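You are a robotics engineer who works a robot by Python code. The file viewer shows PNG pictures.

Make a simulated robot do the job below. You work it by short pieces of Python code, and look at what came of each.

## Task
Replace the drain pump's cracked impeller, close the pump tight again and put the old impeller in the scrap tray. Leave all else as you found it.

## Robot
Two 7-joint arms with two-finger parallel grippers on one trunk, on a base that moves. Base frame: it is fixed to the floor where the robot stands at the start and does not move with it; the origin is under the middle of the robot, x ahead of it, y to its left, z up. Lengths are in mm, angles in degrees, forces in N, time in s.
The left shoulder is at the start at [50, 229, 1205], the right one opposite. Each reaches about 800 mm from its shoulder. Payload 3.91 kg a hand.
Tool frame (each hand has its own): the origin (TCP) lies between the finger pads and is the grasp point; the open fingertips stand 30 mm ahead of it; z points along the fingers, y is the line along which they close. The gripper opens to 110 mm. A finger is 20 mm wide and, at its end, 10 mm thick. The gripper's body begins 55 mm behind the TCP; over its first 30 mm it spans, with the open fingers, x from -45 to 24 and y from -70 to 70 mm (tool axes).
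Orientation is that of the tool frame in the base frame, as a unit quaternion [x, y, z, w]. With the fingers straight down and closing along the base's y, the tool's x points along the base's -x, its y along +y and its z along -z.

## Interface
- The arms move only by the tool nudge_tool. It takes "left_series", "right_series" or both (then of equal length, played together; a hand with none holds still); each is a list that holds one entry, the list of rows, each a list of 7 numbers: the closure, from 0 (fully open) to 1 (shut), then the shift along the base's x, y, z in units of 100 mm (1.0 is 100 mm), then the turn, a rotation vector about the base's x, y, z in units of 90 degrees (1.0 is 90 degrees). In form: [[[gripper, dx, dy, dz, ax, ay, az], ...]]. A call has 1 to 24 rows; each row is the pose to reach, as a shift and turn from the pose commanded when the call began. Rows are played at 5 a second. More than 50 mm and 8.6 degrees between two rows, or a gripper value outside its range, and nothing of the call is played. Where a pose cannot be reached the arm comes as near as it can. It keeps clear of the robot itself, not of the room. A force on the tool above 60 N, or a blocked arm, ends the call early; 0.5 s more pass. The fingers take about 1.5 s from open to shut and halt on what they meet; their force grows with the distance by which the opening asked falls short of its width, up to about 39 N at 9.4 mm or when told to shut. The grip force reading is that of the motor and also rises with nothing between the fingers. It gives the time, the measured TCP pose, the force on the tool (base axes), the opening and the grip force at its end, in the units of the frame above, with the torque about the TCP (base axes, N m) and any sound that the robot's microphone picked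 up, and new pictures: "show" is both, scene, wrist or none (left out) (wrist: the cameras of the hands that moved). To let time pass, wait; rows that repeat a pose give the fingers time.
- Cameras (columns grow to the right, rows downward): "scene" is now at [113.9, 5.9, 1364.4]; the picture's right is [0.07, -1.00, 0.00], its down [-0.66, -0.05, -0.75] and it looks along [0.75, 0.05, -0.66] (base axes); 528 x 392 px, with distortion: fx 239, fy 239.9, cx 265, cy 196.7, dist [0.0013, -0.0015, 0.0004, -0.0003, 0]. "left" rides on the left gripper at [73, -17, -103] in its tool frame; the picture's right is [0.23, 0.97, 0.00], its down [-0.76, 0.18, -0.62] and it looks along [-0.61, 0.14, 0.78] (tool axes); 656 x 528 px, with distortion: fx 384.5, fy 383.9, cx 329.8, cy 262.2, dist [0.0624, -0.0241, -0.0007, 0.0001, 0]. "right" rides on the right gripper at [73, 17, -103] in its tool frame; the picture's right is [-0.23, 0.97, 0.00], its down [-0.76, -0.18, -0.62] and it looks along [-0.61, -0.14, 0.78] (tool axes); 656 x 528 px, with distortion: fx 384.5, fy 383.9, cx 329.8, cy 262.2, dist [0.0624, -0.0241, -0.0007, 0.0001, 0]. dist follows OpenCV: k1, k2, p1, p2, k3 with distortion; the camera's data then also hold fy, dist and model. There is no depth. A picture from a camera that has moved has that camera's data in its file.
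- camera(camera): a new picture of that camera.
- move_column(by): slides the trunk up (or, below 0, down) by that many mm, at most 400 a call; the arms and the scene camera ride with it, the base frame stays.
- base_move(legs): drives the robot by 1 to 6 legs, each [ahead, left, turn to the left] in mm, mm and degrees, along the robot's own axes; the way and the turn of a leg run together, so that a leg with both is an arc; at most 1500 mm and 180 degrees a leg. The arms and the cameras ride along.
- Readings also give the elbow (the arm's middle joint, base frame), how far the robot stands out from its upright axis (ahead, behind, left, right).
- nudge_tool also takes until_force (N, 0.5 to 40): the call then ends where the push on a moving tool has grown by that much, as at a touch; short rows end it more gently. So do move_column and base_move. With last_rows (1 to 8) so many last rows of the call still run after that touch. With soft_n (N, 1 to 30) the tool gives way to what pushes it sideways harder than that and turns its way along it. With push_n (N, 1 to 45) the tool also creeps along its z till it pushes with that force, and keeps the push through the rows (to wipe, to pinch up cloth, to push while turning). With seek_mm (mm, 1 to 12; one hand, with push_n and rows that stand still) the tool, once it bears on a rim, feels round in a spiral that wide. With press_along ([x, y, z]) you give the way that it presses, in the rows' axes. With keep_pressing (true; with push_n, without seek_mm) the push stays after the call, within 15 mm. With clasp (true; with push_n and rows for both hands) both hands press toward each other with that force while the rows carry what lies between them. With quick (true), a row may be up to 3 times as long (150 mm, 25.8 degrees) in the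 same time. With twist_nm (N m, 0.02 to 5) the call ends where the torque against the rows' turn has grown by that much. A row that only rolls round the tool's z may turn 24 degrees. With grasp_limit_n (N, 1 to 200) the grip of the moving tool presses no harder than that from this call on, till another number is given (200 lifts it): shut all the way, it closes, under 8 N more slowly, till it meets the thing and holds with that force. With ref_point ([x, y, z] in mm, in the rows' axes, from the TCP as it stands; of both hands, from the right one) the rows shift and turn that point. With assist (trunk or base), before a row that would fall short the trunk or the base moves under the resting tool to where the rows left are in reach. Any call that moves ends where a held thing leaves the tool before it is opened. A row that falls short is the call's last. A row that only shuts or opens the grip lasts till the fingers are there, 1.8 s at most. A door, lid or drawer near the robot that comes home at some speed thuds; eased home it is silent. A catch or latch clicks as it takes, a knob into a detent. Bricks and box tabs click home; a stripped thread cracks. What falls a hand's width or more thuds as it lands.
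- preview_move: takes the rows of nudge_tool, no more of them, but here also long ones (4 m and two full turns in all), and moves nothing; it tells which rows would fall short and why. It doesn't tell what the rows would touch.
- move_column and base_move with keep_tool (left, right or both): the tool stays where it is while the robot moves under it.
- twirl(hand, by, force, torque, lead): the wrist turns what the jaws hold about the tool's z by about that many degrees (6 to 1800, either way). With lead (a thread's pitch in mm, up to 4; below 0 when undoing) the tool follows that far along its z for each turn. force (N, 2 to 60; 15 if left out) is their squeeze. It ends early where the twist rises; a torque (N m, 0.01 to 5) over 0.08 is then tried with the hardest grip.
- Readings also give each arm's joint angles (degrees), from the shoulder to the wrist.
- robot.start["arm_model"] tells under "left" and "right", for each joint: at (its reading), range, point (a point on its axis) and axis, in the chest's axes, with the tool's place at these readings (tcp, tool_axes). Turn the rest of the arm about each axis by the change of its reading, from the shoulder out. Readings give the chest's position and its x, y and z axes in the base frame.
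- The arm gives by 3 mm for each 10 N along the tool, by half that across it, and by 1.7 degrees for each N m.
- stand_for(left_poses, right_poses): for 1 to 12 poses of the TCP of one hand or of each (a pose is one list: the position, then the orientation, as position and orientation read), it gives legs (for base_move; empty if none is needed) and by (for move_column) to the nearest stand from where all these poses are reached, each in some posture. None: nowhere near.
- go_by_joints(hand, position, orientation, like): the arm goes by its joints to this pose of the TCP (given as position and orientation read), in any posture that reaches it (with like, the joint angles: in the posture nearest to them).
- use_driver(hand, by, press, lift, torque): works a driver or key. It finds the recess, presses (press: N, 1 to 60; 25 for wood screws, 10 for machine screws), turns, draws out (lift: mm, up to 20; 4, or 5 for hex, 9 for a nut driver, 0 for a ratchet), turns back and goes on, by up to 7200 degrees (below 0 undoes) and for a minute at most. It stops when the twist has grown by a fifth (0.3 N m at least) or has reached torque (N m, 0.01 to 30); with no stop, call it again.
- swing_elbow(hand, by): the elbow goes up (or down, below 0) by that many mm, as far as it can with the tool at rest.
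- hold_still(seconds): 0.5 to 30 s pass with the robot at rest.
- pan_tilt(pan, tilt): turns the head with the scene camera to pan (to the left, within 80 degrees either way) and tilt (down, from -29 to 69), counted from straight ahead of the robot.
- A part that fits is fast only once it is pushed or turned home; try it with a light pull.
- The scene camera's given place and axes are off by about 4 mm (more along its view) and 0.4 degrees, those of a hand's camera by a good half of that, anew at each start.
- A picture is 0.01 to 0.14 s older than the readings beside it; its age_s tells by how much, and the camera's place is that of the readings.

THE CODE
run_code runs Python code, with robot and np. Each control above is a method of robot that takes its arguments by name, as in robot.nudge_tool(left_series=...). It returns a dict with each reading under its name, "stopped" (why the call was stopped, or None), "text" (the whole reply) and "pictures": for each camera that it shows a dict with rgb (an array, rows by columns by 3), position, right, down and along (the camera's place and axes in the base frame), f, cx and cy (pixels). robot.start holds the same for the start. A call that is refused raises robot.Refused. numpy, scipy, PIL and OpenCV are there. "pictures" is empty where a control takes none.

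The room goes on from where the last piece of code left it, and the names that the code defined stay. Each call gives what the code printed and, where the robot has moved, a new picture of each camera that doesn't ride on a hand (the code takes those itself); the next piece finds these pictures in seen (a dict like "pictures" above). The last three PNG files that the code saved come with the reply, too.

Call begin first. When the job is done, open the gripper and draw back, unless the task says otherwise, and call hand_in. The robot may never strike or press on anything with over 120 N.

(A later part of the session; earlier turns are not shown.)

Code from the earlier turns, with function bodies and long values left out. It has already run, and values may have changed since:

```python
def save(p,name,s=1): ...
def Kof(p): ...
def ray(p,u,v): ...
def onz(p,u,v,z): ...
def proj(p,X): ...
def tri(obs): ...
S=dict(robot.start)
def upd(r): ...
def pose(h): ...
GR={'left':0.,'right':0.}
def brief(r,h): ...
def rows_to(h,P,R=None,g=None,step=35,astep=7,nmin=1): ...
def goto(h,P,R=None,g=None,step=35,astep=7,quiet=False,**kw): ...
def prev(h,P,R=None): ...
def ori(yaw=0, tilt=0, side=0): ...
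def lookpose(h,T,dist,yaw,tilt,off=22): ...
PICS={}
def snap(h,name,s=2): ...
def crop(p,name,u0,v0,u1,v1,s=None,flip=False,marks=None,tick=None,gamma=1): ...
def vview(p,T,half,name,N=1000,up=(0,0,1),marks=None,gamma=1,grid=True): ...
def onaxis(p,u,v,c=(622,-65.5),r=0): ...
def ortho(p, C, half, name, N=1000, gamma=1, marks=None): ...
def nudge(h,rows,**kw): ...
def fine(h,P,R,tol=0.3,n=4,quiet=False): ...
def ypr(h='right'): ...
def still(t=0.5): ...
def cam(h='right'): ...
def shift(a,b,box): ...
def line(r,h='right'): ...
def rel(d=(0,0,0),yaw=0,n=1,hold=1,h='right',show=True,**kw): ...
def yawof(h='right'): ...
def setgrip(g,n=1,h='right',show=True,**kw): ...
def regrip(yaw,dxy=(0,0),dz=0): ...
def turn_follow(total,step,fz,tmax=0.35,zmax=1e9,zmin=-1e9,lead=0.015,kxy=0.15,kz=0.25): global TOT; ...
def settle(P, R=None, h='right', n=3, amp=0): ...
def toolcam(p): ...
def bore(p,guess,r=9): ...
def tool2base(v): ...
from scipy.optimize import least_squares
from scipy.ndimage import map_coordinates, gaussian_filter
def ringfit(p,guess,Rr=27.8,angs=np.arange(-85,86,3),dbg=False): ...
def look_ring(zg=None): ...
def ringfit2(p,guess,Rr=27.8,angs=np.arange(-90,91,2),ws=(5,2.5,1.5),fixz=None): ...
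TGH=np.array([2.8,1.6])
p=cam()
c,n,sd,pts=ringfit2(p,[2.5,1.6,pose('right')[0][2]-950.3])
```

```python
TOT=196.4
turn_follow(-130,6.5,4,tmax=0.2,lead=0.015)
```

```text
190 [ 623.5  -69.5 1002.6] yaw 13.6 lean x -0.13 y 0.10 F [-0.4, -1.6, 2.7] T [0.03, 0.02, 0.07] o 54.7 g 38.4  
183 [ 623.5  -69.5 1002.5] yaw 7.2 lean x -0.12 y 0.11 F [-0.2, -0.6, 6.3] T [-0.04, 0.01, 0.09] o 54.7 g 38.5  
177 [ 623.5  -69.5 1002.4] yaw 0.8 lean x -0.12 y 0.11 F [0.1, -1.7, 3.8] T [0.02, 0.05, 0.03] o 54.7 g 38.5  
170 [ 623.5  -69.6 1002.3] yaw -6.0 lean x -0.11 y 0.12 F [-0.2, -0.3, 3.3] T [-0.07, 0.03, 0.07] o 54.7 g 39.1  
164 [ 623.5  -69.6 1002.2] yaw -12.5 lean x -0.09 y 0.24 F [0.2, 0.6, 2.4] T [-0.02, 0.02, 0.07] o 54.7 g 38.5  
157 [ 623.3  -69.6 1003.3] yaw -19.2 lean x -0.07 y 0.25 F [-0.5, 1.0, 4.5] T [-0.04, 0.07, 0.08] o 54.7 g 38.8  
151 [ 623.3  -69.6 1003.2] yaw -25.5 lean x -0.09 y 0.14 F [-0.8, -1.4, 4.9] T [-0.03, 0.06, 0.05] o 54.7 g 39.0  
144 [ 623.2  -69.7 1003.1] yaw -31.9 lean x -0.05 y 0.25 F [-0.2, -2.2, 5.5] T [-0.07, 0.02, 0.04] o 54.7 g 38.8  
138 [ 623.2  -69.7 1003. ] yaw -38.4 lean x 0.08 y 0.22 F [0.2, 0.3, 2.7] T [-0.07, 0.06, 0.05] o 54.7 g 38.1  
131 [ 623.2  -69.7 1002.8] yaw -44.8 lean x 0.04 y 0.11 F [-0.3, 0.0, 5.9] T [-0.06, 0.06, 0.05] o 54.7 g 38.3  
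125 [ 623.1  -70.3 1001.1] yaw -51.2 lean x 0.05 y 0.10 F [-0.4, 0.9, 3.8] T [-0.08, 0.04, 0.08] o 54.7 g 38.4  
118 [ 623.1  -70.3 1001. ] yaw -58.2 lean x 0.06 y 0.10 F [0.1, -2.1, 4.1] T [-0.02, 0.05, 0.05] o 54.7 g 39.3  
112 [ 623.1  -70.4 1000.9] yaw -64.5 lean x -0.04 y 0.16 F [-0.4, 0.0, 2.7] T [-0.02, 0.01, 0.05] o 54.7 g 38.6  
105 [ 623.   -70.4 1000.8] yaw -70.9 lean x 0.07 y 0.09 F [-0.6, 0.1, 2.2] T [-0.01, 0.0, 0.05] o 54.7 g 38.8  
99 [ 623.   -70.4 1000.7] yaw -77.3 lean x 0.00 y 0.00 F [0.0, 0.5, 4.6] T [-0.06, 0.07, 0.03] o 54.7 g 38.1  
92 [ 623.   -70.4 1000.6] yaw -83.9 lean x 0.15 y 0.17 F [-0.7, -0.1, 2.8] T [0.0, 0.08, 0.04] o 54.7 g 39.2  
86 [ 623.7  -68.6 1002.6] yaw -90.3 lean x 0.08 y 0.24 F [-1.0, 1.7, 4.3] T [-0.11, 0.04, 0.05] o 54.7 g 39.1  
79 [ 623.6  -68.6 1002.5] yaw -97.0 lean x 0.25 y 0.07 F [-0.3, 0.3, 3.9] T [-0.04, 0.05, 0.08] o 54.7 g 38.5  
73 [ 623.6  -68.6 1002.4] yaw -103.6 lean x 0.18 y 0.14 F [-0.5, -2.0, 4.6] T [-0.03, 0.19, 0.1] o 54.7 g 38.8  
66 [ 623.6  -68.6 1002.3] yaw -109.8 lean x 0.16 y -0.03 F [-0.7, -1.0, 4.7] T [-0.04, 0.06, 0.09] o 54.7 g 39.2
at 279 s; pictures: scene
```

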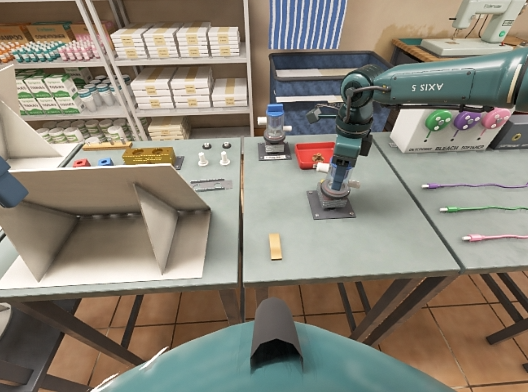

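```python
turn_follow(-72,3,3,tmax=0.42,lead=0.015)
```

```text
63 [ 623.6  -68.6 1002.2] yaw -112.8 lean x 0.19 y 0.13 F [0.4, 0.1, 2.7] T [-0.02, -0.03, 0.07] o 54.7 g 38.6  
60 [ 623.6  -68.6 1002.2] yaw -116.1 lean x 0.19 y 0.12 F [0.1, 0.7, 3.2] T [-0.05, -0.02, 0.05] o 54.7 g 38.9  
57 [ 623.6  -68.6 1002.1] yaw -118.8 lean x 0.00 y 0.00 F [0.9, 0.4, 4.4] T [0.05, 0.36, 0.06] o 54.7 g 39.0  
54 [ 623.5  -68.6 1002.1] yaw -122.0 lean x 0.10 y 0.06 F [0.7, -0.8, 3.8] T [-0.1, 0.03, 0.05] o 54.7 g 38.5  
51 [ 623.   -68.4 1000.5] yaw -124.9 lean x 0.10 y 0.05 F [1.3, 1.5, 2.6] T [0.07, 0.24, 0.07] o 54.7 g 38.9  
48 [ 623.   -68.4 1000.5] yaw -128.0 lean x 0.15 y -0.05 F [0.8, 0.5, 3.2] T [0.11, 0.13, 0.04] o 54.7 g 38.9  
45 [ 623.   -68.4 1000.4] yaw -131.0 lean x 0.15 y -0.06 F [-0.1, 0.6, 1.9] T [-0.01, -0.03, -0.01] o 54.7 g 38.8  
42 [ 623.   -68.3 1000.4] yaw -133.9 lean x 0.15 y -0.06 F [0.1, -1.1, 5.3] T [0.06, 0.35, 0.04] o 54.7 g 38.9  
39 [ 623.   -68.3 1000.3] yaw -136.9 lean x 0.21 y 0.08 F [-1.9, 2.1, 2.9] T [0.0, -0.11, 0.04] o 54.7 g 37.8  
36 [ 623.   -68.3 1000.3] yaw -139.9 lean x 0.15 y -0.07 F [1.5, 2.4, 2.1] T [-0.04, 0.03, 0.04] o 54.7 g 38.4  
33 [ 623.   -68.3 1000.2] yaw -142.8 lean x 0.00 y 0.00 F [0.0, 0.0, 5.5] T [0.0, 0.09, 0.06] o 54.7 g 38.8  
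30 [ 623.   -68.3 1000.2] yaw -145.9 lean x 0.25 y -0.04 F [1.0, 0.6, 2.9] T [-0.02, 0.09, 0.05] o 54.7 g 38.6  
27 [ 623.   -68.3 1000.1] yaw -148.9 lean x 0.11 y 0.03 F [0.8, 0.5, 3.8] T [0.04, -0.06, 0.07] o 54.7 g 38.6  
24 [ 623.   -68.3 1000.1] yaw -152.0 lean x 0.14 y -0.08 F [0.2, 0.6, 1.0] T [-0.05, 0.09, 0.06] o 54.7 g 38.6  
21 [ 623.   -68.3 1000. ] yaw -154.9 lean x 0.00 y 0.00 F [0.8, -0.4, 2.4] T [-0.02, 0.02, 0.09] o 54.7 g 38.0  
18 [ 622.9  -68.3 1000. ] yaw -157.9 lean x 0.13 y -0.09 F [-2.1, 1.2, 3.0] T [0.1, 0.13, 0.05] o 54.7 g 38.5  
15 [ 623.   -68.6 1000.3] yaw -160.9 lean x 0.13 y -0.09 F [-1.6, 0.0, 0.8] T [0.04, 0.2, 0.06] o 54.7 g 38.0  
12 [ 623.   -68.6 1000.3] yaw -164.0 lean x 0.03 y -0.23 F [-0.6, -0.5, 4.4] T [-0.07, 0.03, 0.07] o 54.7 g 38.8  
9 [ 623.   -68.5 1000.2] yaw -167.0 lean x 0.23 y 0.03 F [0.1, -1.4, 3.4] T [-0.02, 0.02, 0.04] o 54.7 g 38.6  
6 [ 623.   -68.5 1000.2] yaw -170.0 lean x 0.11 y 0.01 F [0.6, 0.2, 3.1] T [0.01, -0.04, 0.04] o 54.7 g 39.0  
3 [ 623.   -68.5 1000.1] yaw -173.0 lean x 0.12 y -0.11 F [-3.0, -0.1, 2.3] T [0.01, -0.02, 0.05] o 54.7 g 38.5  
0 [ 623.   -68.5 1000.1] yaw -176.0 lean x 0.12 y -0.11 F [-0.7, -0.4, 1.9] T [-0.03, -0.01, 0.1] o 54.7 g 38.6  
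-3 [ 623.   -68.5 1000. ] yaw -177.8 lean x 0.12 y -0.23 F [-0.1, -0.9, 4.2] T [0.01, 0.0, 0.73] o 54.7 g 38.5  
break
at 296 s; pictures: scene
```

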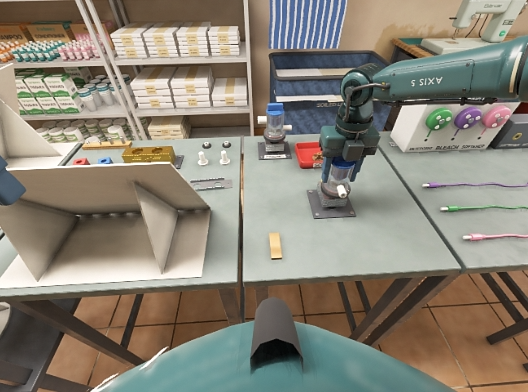

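```python
r=still(1.0); line(r)
for i in range(5):
    r=rel(yaw=0.5,n=1,hold=3)
    if r['right_ft_torque'][2]<-0.3: break
p=cam(); crop(p,'a.png',200,20,470,320); crop(PICS['r9'],'b.png',200,20,470,320)
```

```text
[ 623.   -68.5 1000. ] yaw -177.8 lean x 0.12 y -0.23 F [1.2, -1.4, 4.9] T [0.04, 0.06, 0.78] o 54.7 g 38.2  
[ 623.   -68.5 1000. ] yaw -177.8 lean x 0.12 y -0.23 F [0.1, -1.2, 4.0] T [0.01, 0.08, 0.53] o 54.7 g 39.2  
[ 623.   -68.5 1000. ] yaw -177.8 lean x 0.12 y -0.23 F [2.9, -1.0, 4.0] T [0.05, 0.12, 0.27] o 54.7 g 39.3  
[ 623.   -68.5 1000. ] yaw -177.8 lean x 0.12 y -0.23 F [0.0, 0.6, 1.9] T [0.01, 0.04, 0.01] o 54.7 g 38.7  
[ 623.   -68.5 1000. ] yaw -177.6 lean x 0.12 y -0.23 F [1.3, 0.0, 2.6] T [0.01, -0.01, -0.25] o 54.7 g 39.0  
[ 623.   -68.5 1000. ] yaw -177.6 lean x 0.12 y -0.23 F [-0.1, 0.2, 4.4] T [-0.01, 0.03, -0.42] o 54.7 g 38.8
at 302 s; pictures: scene, a.png, b.png
```

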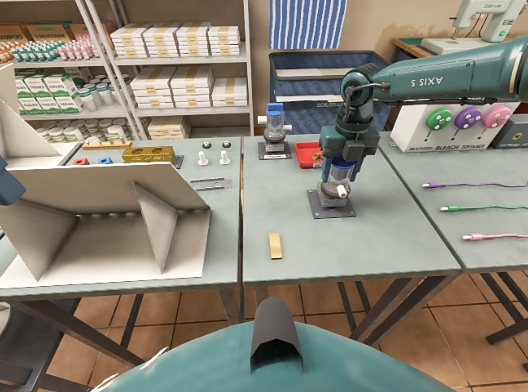

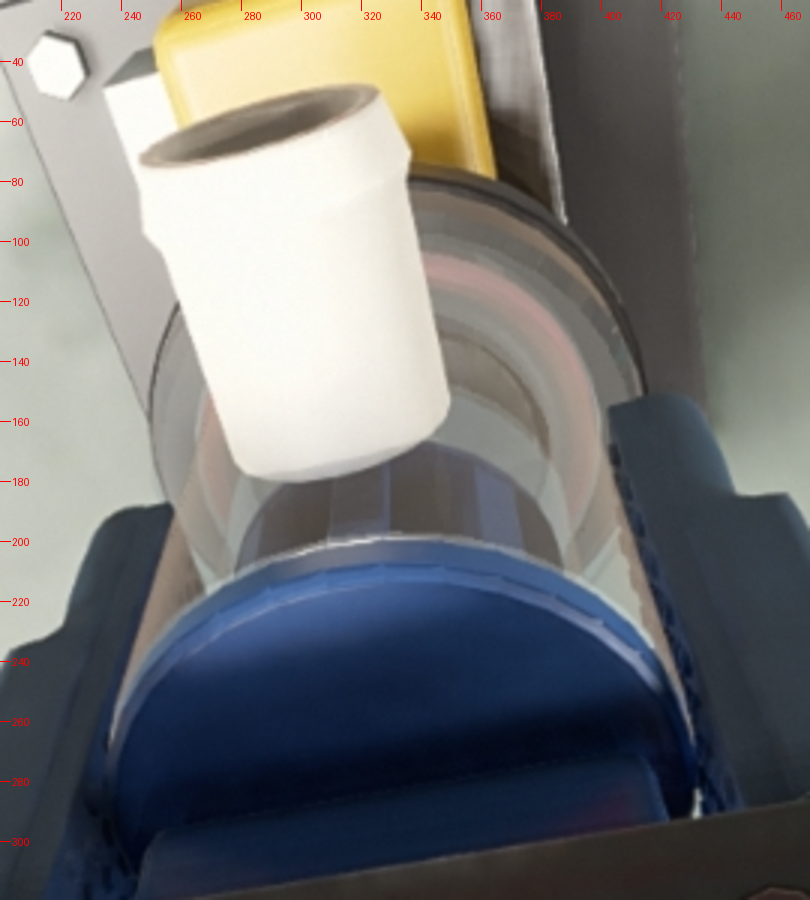

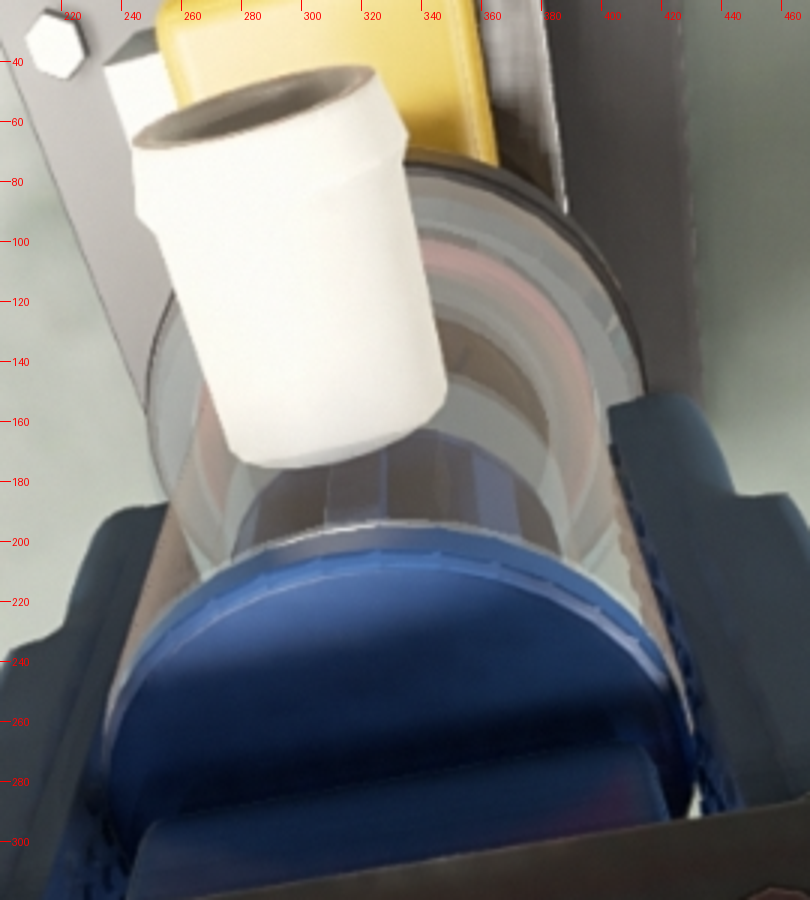

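```python
for i in range(7):
    r=rel(yaw=-0.5,n=1,hold=2)
    if r['right_ft_torque'][2]>0.68: break
rel(yaw=1.7*S['right_ft_torque'][2]*1.05,n=2,hold=2)
r=rel(d=(0,0,4.5),n=3,hold=3)
r=rel(d=(0,0,0.38*r['right_wrist_force'][2]),n=2,hold=2)
setgrip(0.2,2); rel(d=(0,0,110),n=5)
```

```text
[ 623.   -68.5 1000. ] yaw -177.6 lean x 0.12 y -0.23 F [2.8, -0.1, 3.0] T [-0.05, 0.03, -0.22] o 54.7 g 38.9  
[ 623.   -68.5 1000. ] yaw -177.6 lean x 0.12 y -0.23 F [2.6, 0.1, 2.5] T [0.0, 0.09, 0.03] o 54.7 g 38.9  
[ 623.   -68.5 1000. ] yaw -177.6 lean x 0.12 y -0.23 F [3.3, -0.4, 1.7] T [0.0, 0.07, 0.26] o 54.7 g 38.7  
[ 623.   -68.5 1000. ] yaw -177.8 lean x 0.12 y -0.23 F [3.0, -0.1, 2.3] T [-0.02, 0.07, 0.47] o 54.7 g 39.2  
[ 623.   -68.5 1000. ] yaw -177.8 lean x 0.12 y -0.23 F [2.8, 0.2, 2.4] T [0.01, 0.06, 0.54] o 54.7 g 38.7  
[ 623.   -68.5 1000. ] yaw -177.8 lean x 0.12 y -0.23 F [4.2, -0.3, 2.8] T [0.02, 0.1, 0.76] o 54.7 g 38.5  
[ 623.   -68.5 1000. ] yaw -177.8 lean x 0.12 y -0.23 F [3.3, 0.2, 1.9] T [-0.02, 0.08, 0.32] o 54.7 g 38.5  
[ 623.   -68.5 1000.1] yaw -177.8 lean x 0.12 y -0.23 F [0.7, 0.8, -7.8] T [0.0, -0.07, 0.29] o 54.7 g 39.0  
[ 623.   -68.5 1000.1] yaw -177.8 lean x 0.12 y -0.23 F [1.6, 0.5, -1.4] T [-0.02, 0.1, 0.33] o 54.7 g 38.5  
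[622.6 -69.  999.2] yaw -178.4 lean x 0.12 y -0.11 F [-0.5, 0.9, 0.5] T [-0.01, 0.0, 0.01] o 88.5 g 0.1  
[ 622.4  -68.5 1110. ] yaw -178.4 lean x 0.12 y -0.11 F [-0.4, 0.5, -0.4] T [0.05, -0.02, 0.02] o 88.5 g 0.0
at 312 s; pictures: scene
```

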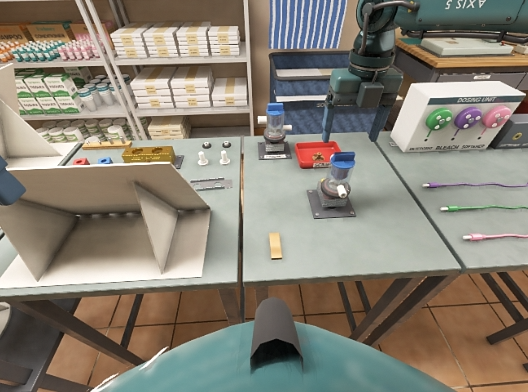

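```python
GR['right']=0
goto('right',[580,-90,1120],ori(-30),quiet=True)
goto('right',[540,-130,1090],ori(40,40),quiet=True)
P,R=lookpose('right',[622,-65,975],225,45,50); prev('right',P,R)
goto('right',P,R); still(); p=cam(); vview(p,[622,-65,975],90,'v9')
```

```text
right hand would fall short: row 2 (row 2: joint 7 at its end (1 is at the shoulder); short by 30.0 mm and 6.0 degrees; another posture of the arm reaches the last pose; with assist the robot looks for a place from which the rows are in reach)
right pos [ 548.  -125.1 1062.8] q [-0.332, 0.862, 0.137, 0.358] F [0.2, -0.1, 0.1] T [-0.03, -0.01, 0.01] open 110.0 gf 0.0 J [119.7, 71.3, -123.2, 121.0, -90.0, 36.3, -172.5] stopped None t 320.4
   > right hand out of reach, approached as far as the arm can: row 2 (row 2: joint 7 at its end (1 is at the shoulder); short by 30.0 mm and 6.0 degrees)
   > right joints allow a turn about the tool's z of: [340.0, 0.0]
at 321 s; pictures: scene, v9.png
```

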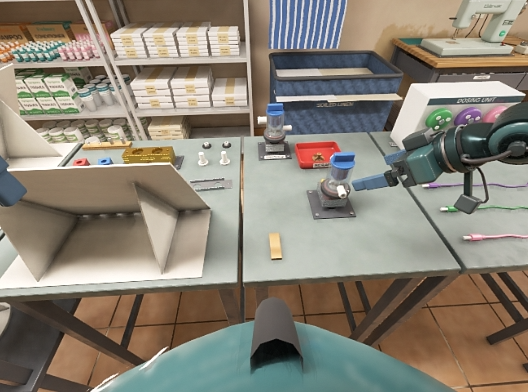

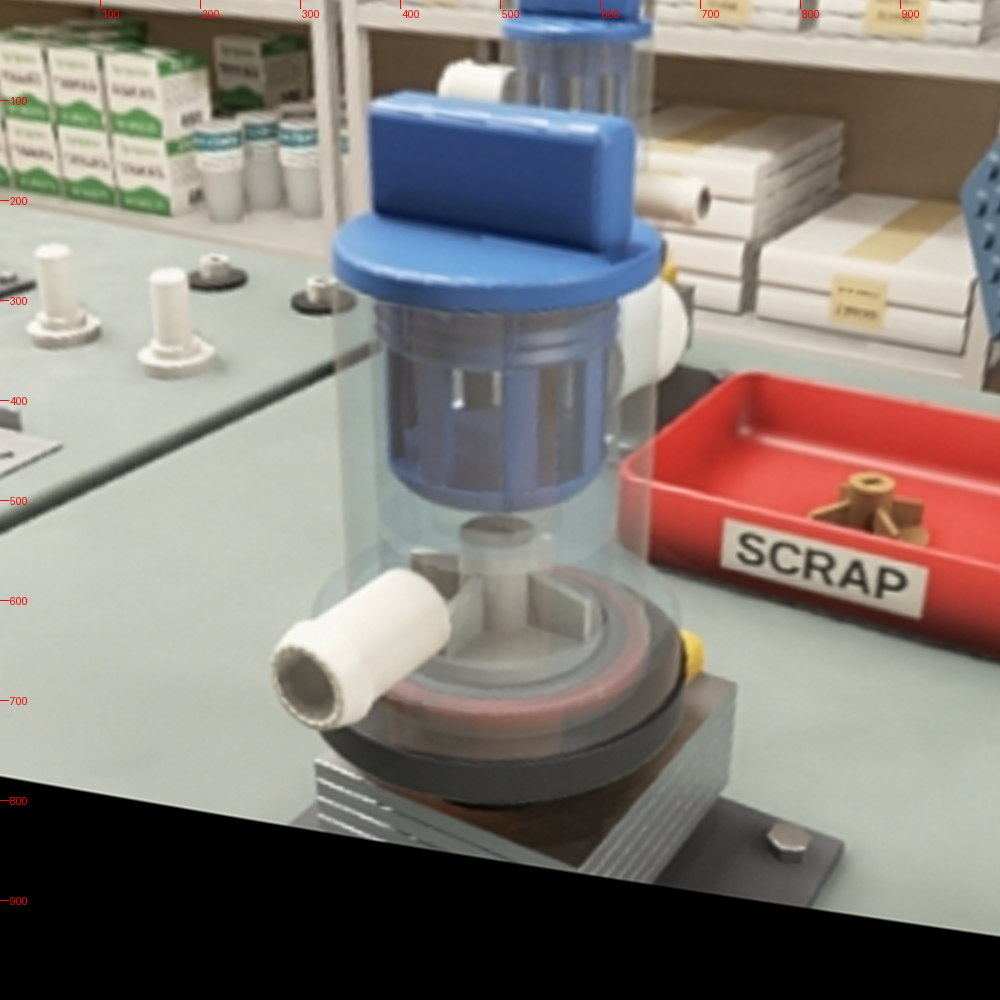

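```python
goto('right',[515,-100,1070],ori(15,45),quiet=True)
P,R=lookpose('right',[622,-65,975],235,0,52); prev('right',P,R)
goto('right',P,R); still(); p=cam(); q=vview(p,[622,-65,975],90,'v10')
```

```text
every row is in reach
right pos [ 521.7  -61.7 1032.9] q [-0.001, 0.898, 0.002, 0.44] F [0.1, 0.6, -0.5] T [0.02, 0.0, -0.01] open 110.0 gf 0.1 J [107.4, 47.1, -118.9, 137.3, -148.0, 76.1, -75.8] stopped None t 323.4
   > right joints allow a turn about the tool's z of: [290.0, -120.0]
at 324 s; pictures: scene, v10.png
```

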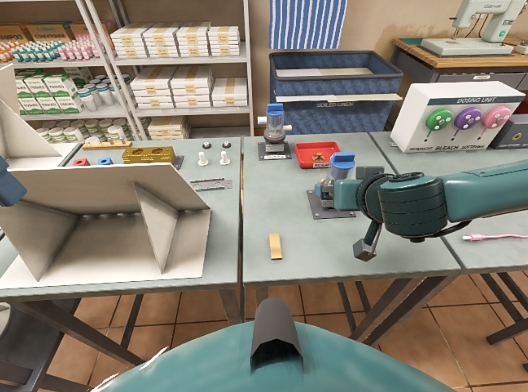

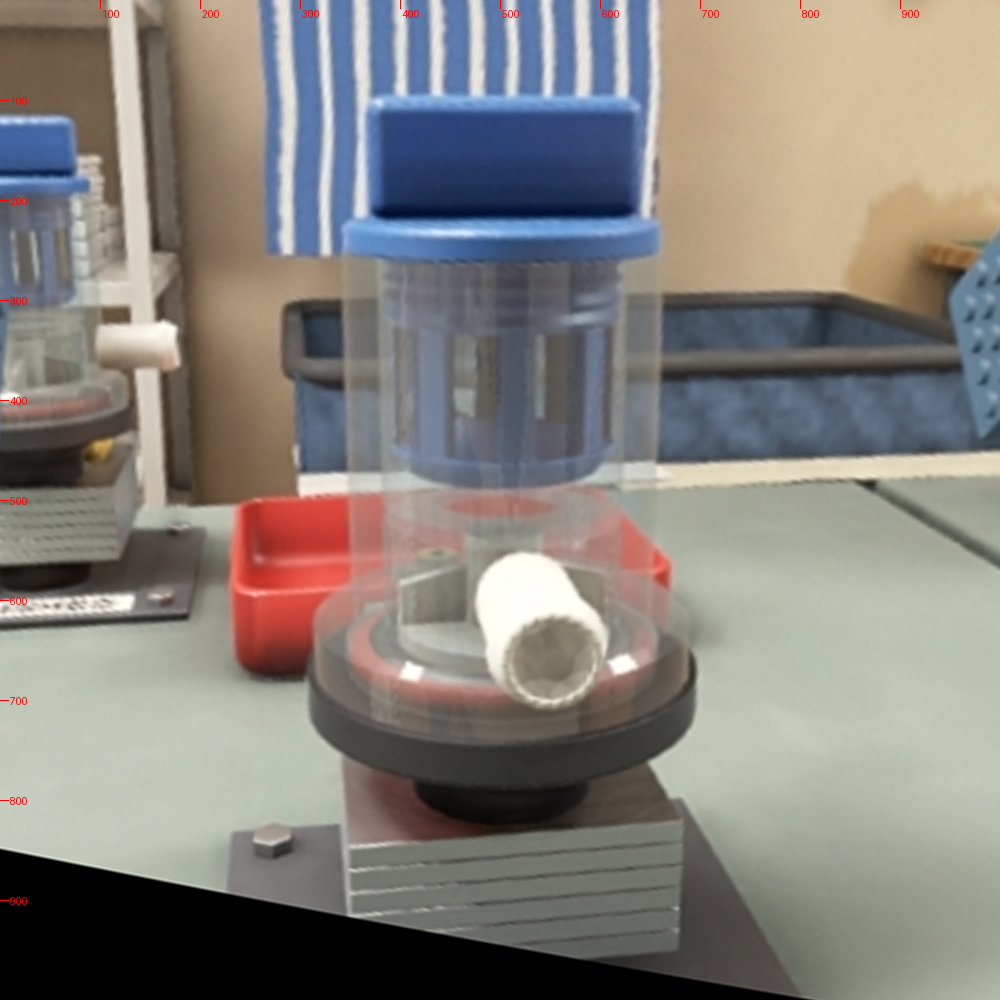

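```python
goto('right',[480,-110,1100],ori(0,35),quiet=True)
goto('right',[420,-220,1160],ori(0,0)); still(2)
s=robot.camera(camera='scene')['pictures']['scene']; save(s,'a.png',2.5)
print(onz(s,275.5,246,877))
```

```text
right pos [ 422.5 -220.  1158.6] q [0.002, 1.0, -0.001, 0.001] F [0.2, -0.5, 0.1] T [-0.02, 0.01, -0.02] open 110.0 gf 0.0 J [133.7, 72.4, -108.3, 118.6, -67.5, 104.5, -133.1] stopped None t 327.0
   > right joints allow a turn about the tool's z of: [310.0, -40.0]
[496.9  76.3 877. ]
at 329 s; pictures: scene, a.png
```

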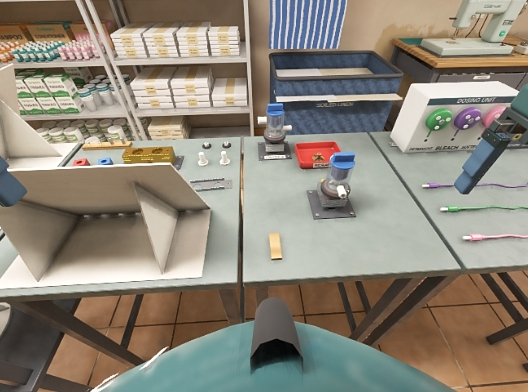

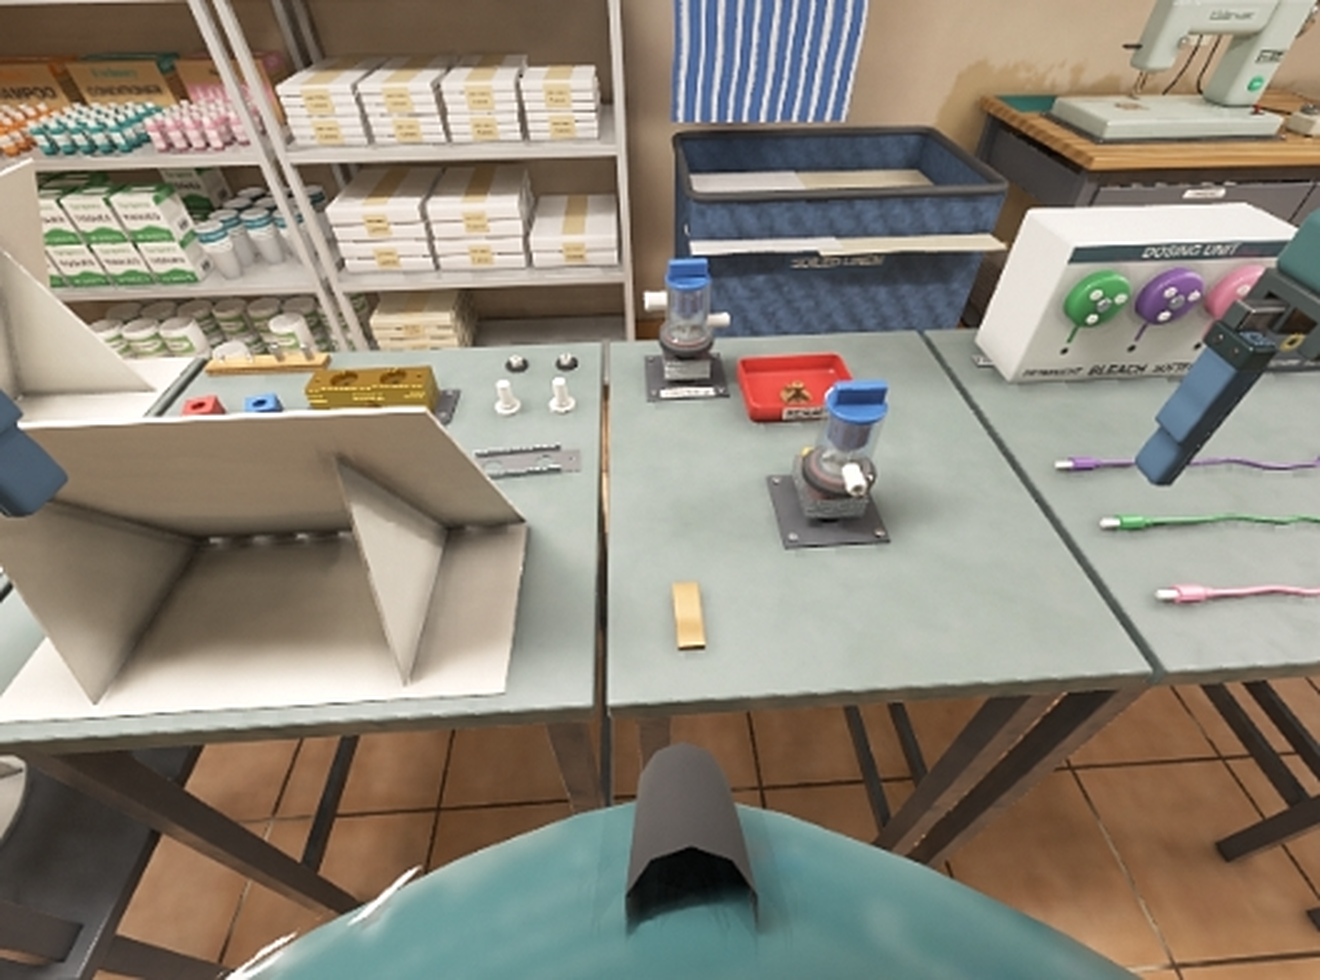

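Request:
hand_in()

```text
Handed in.
```

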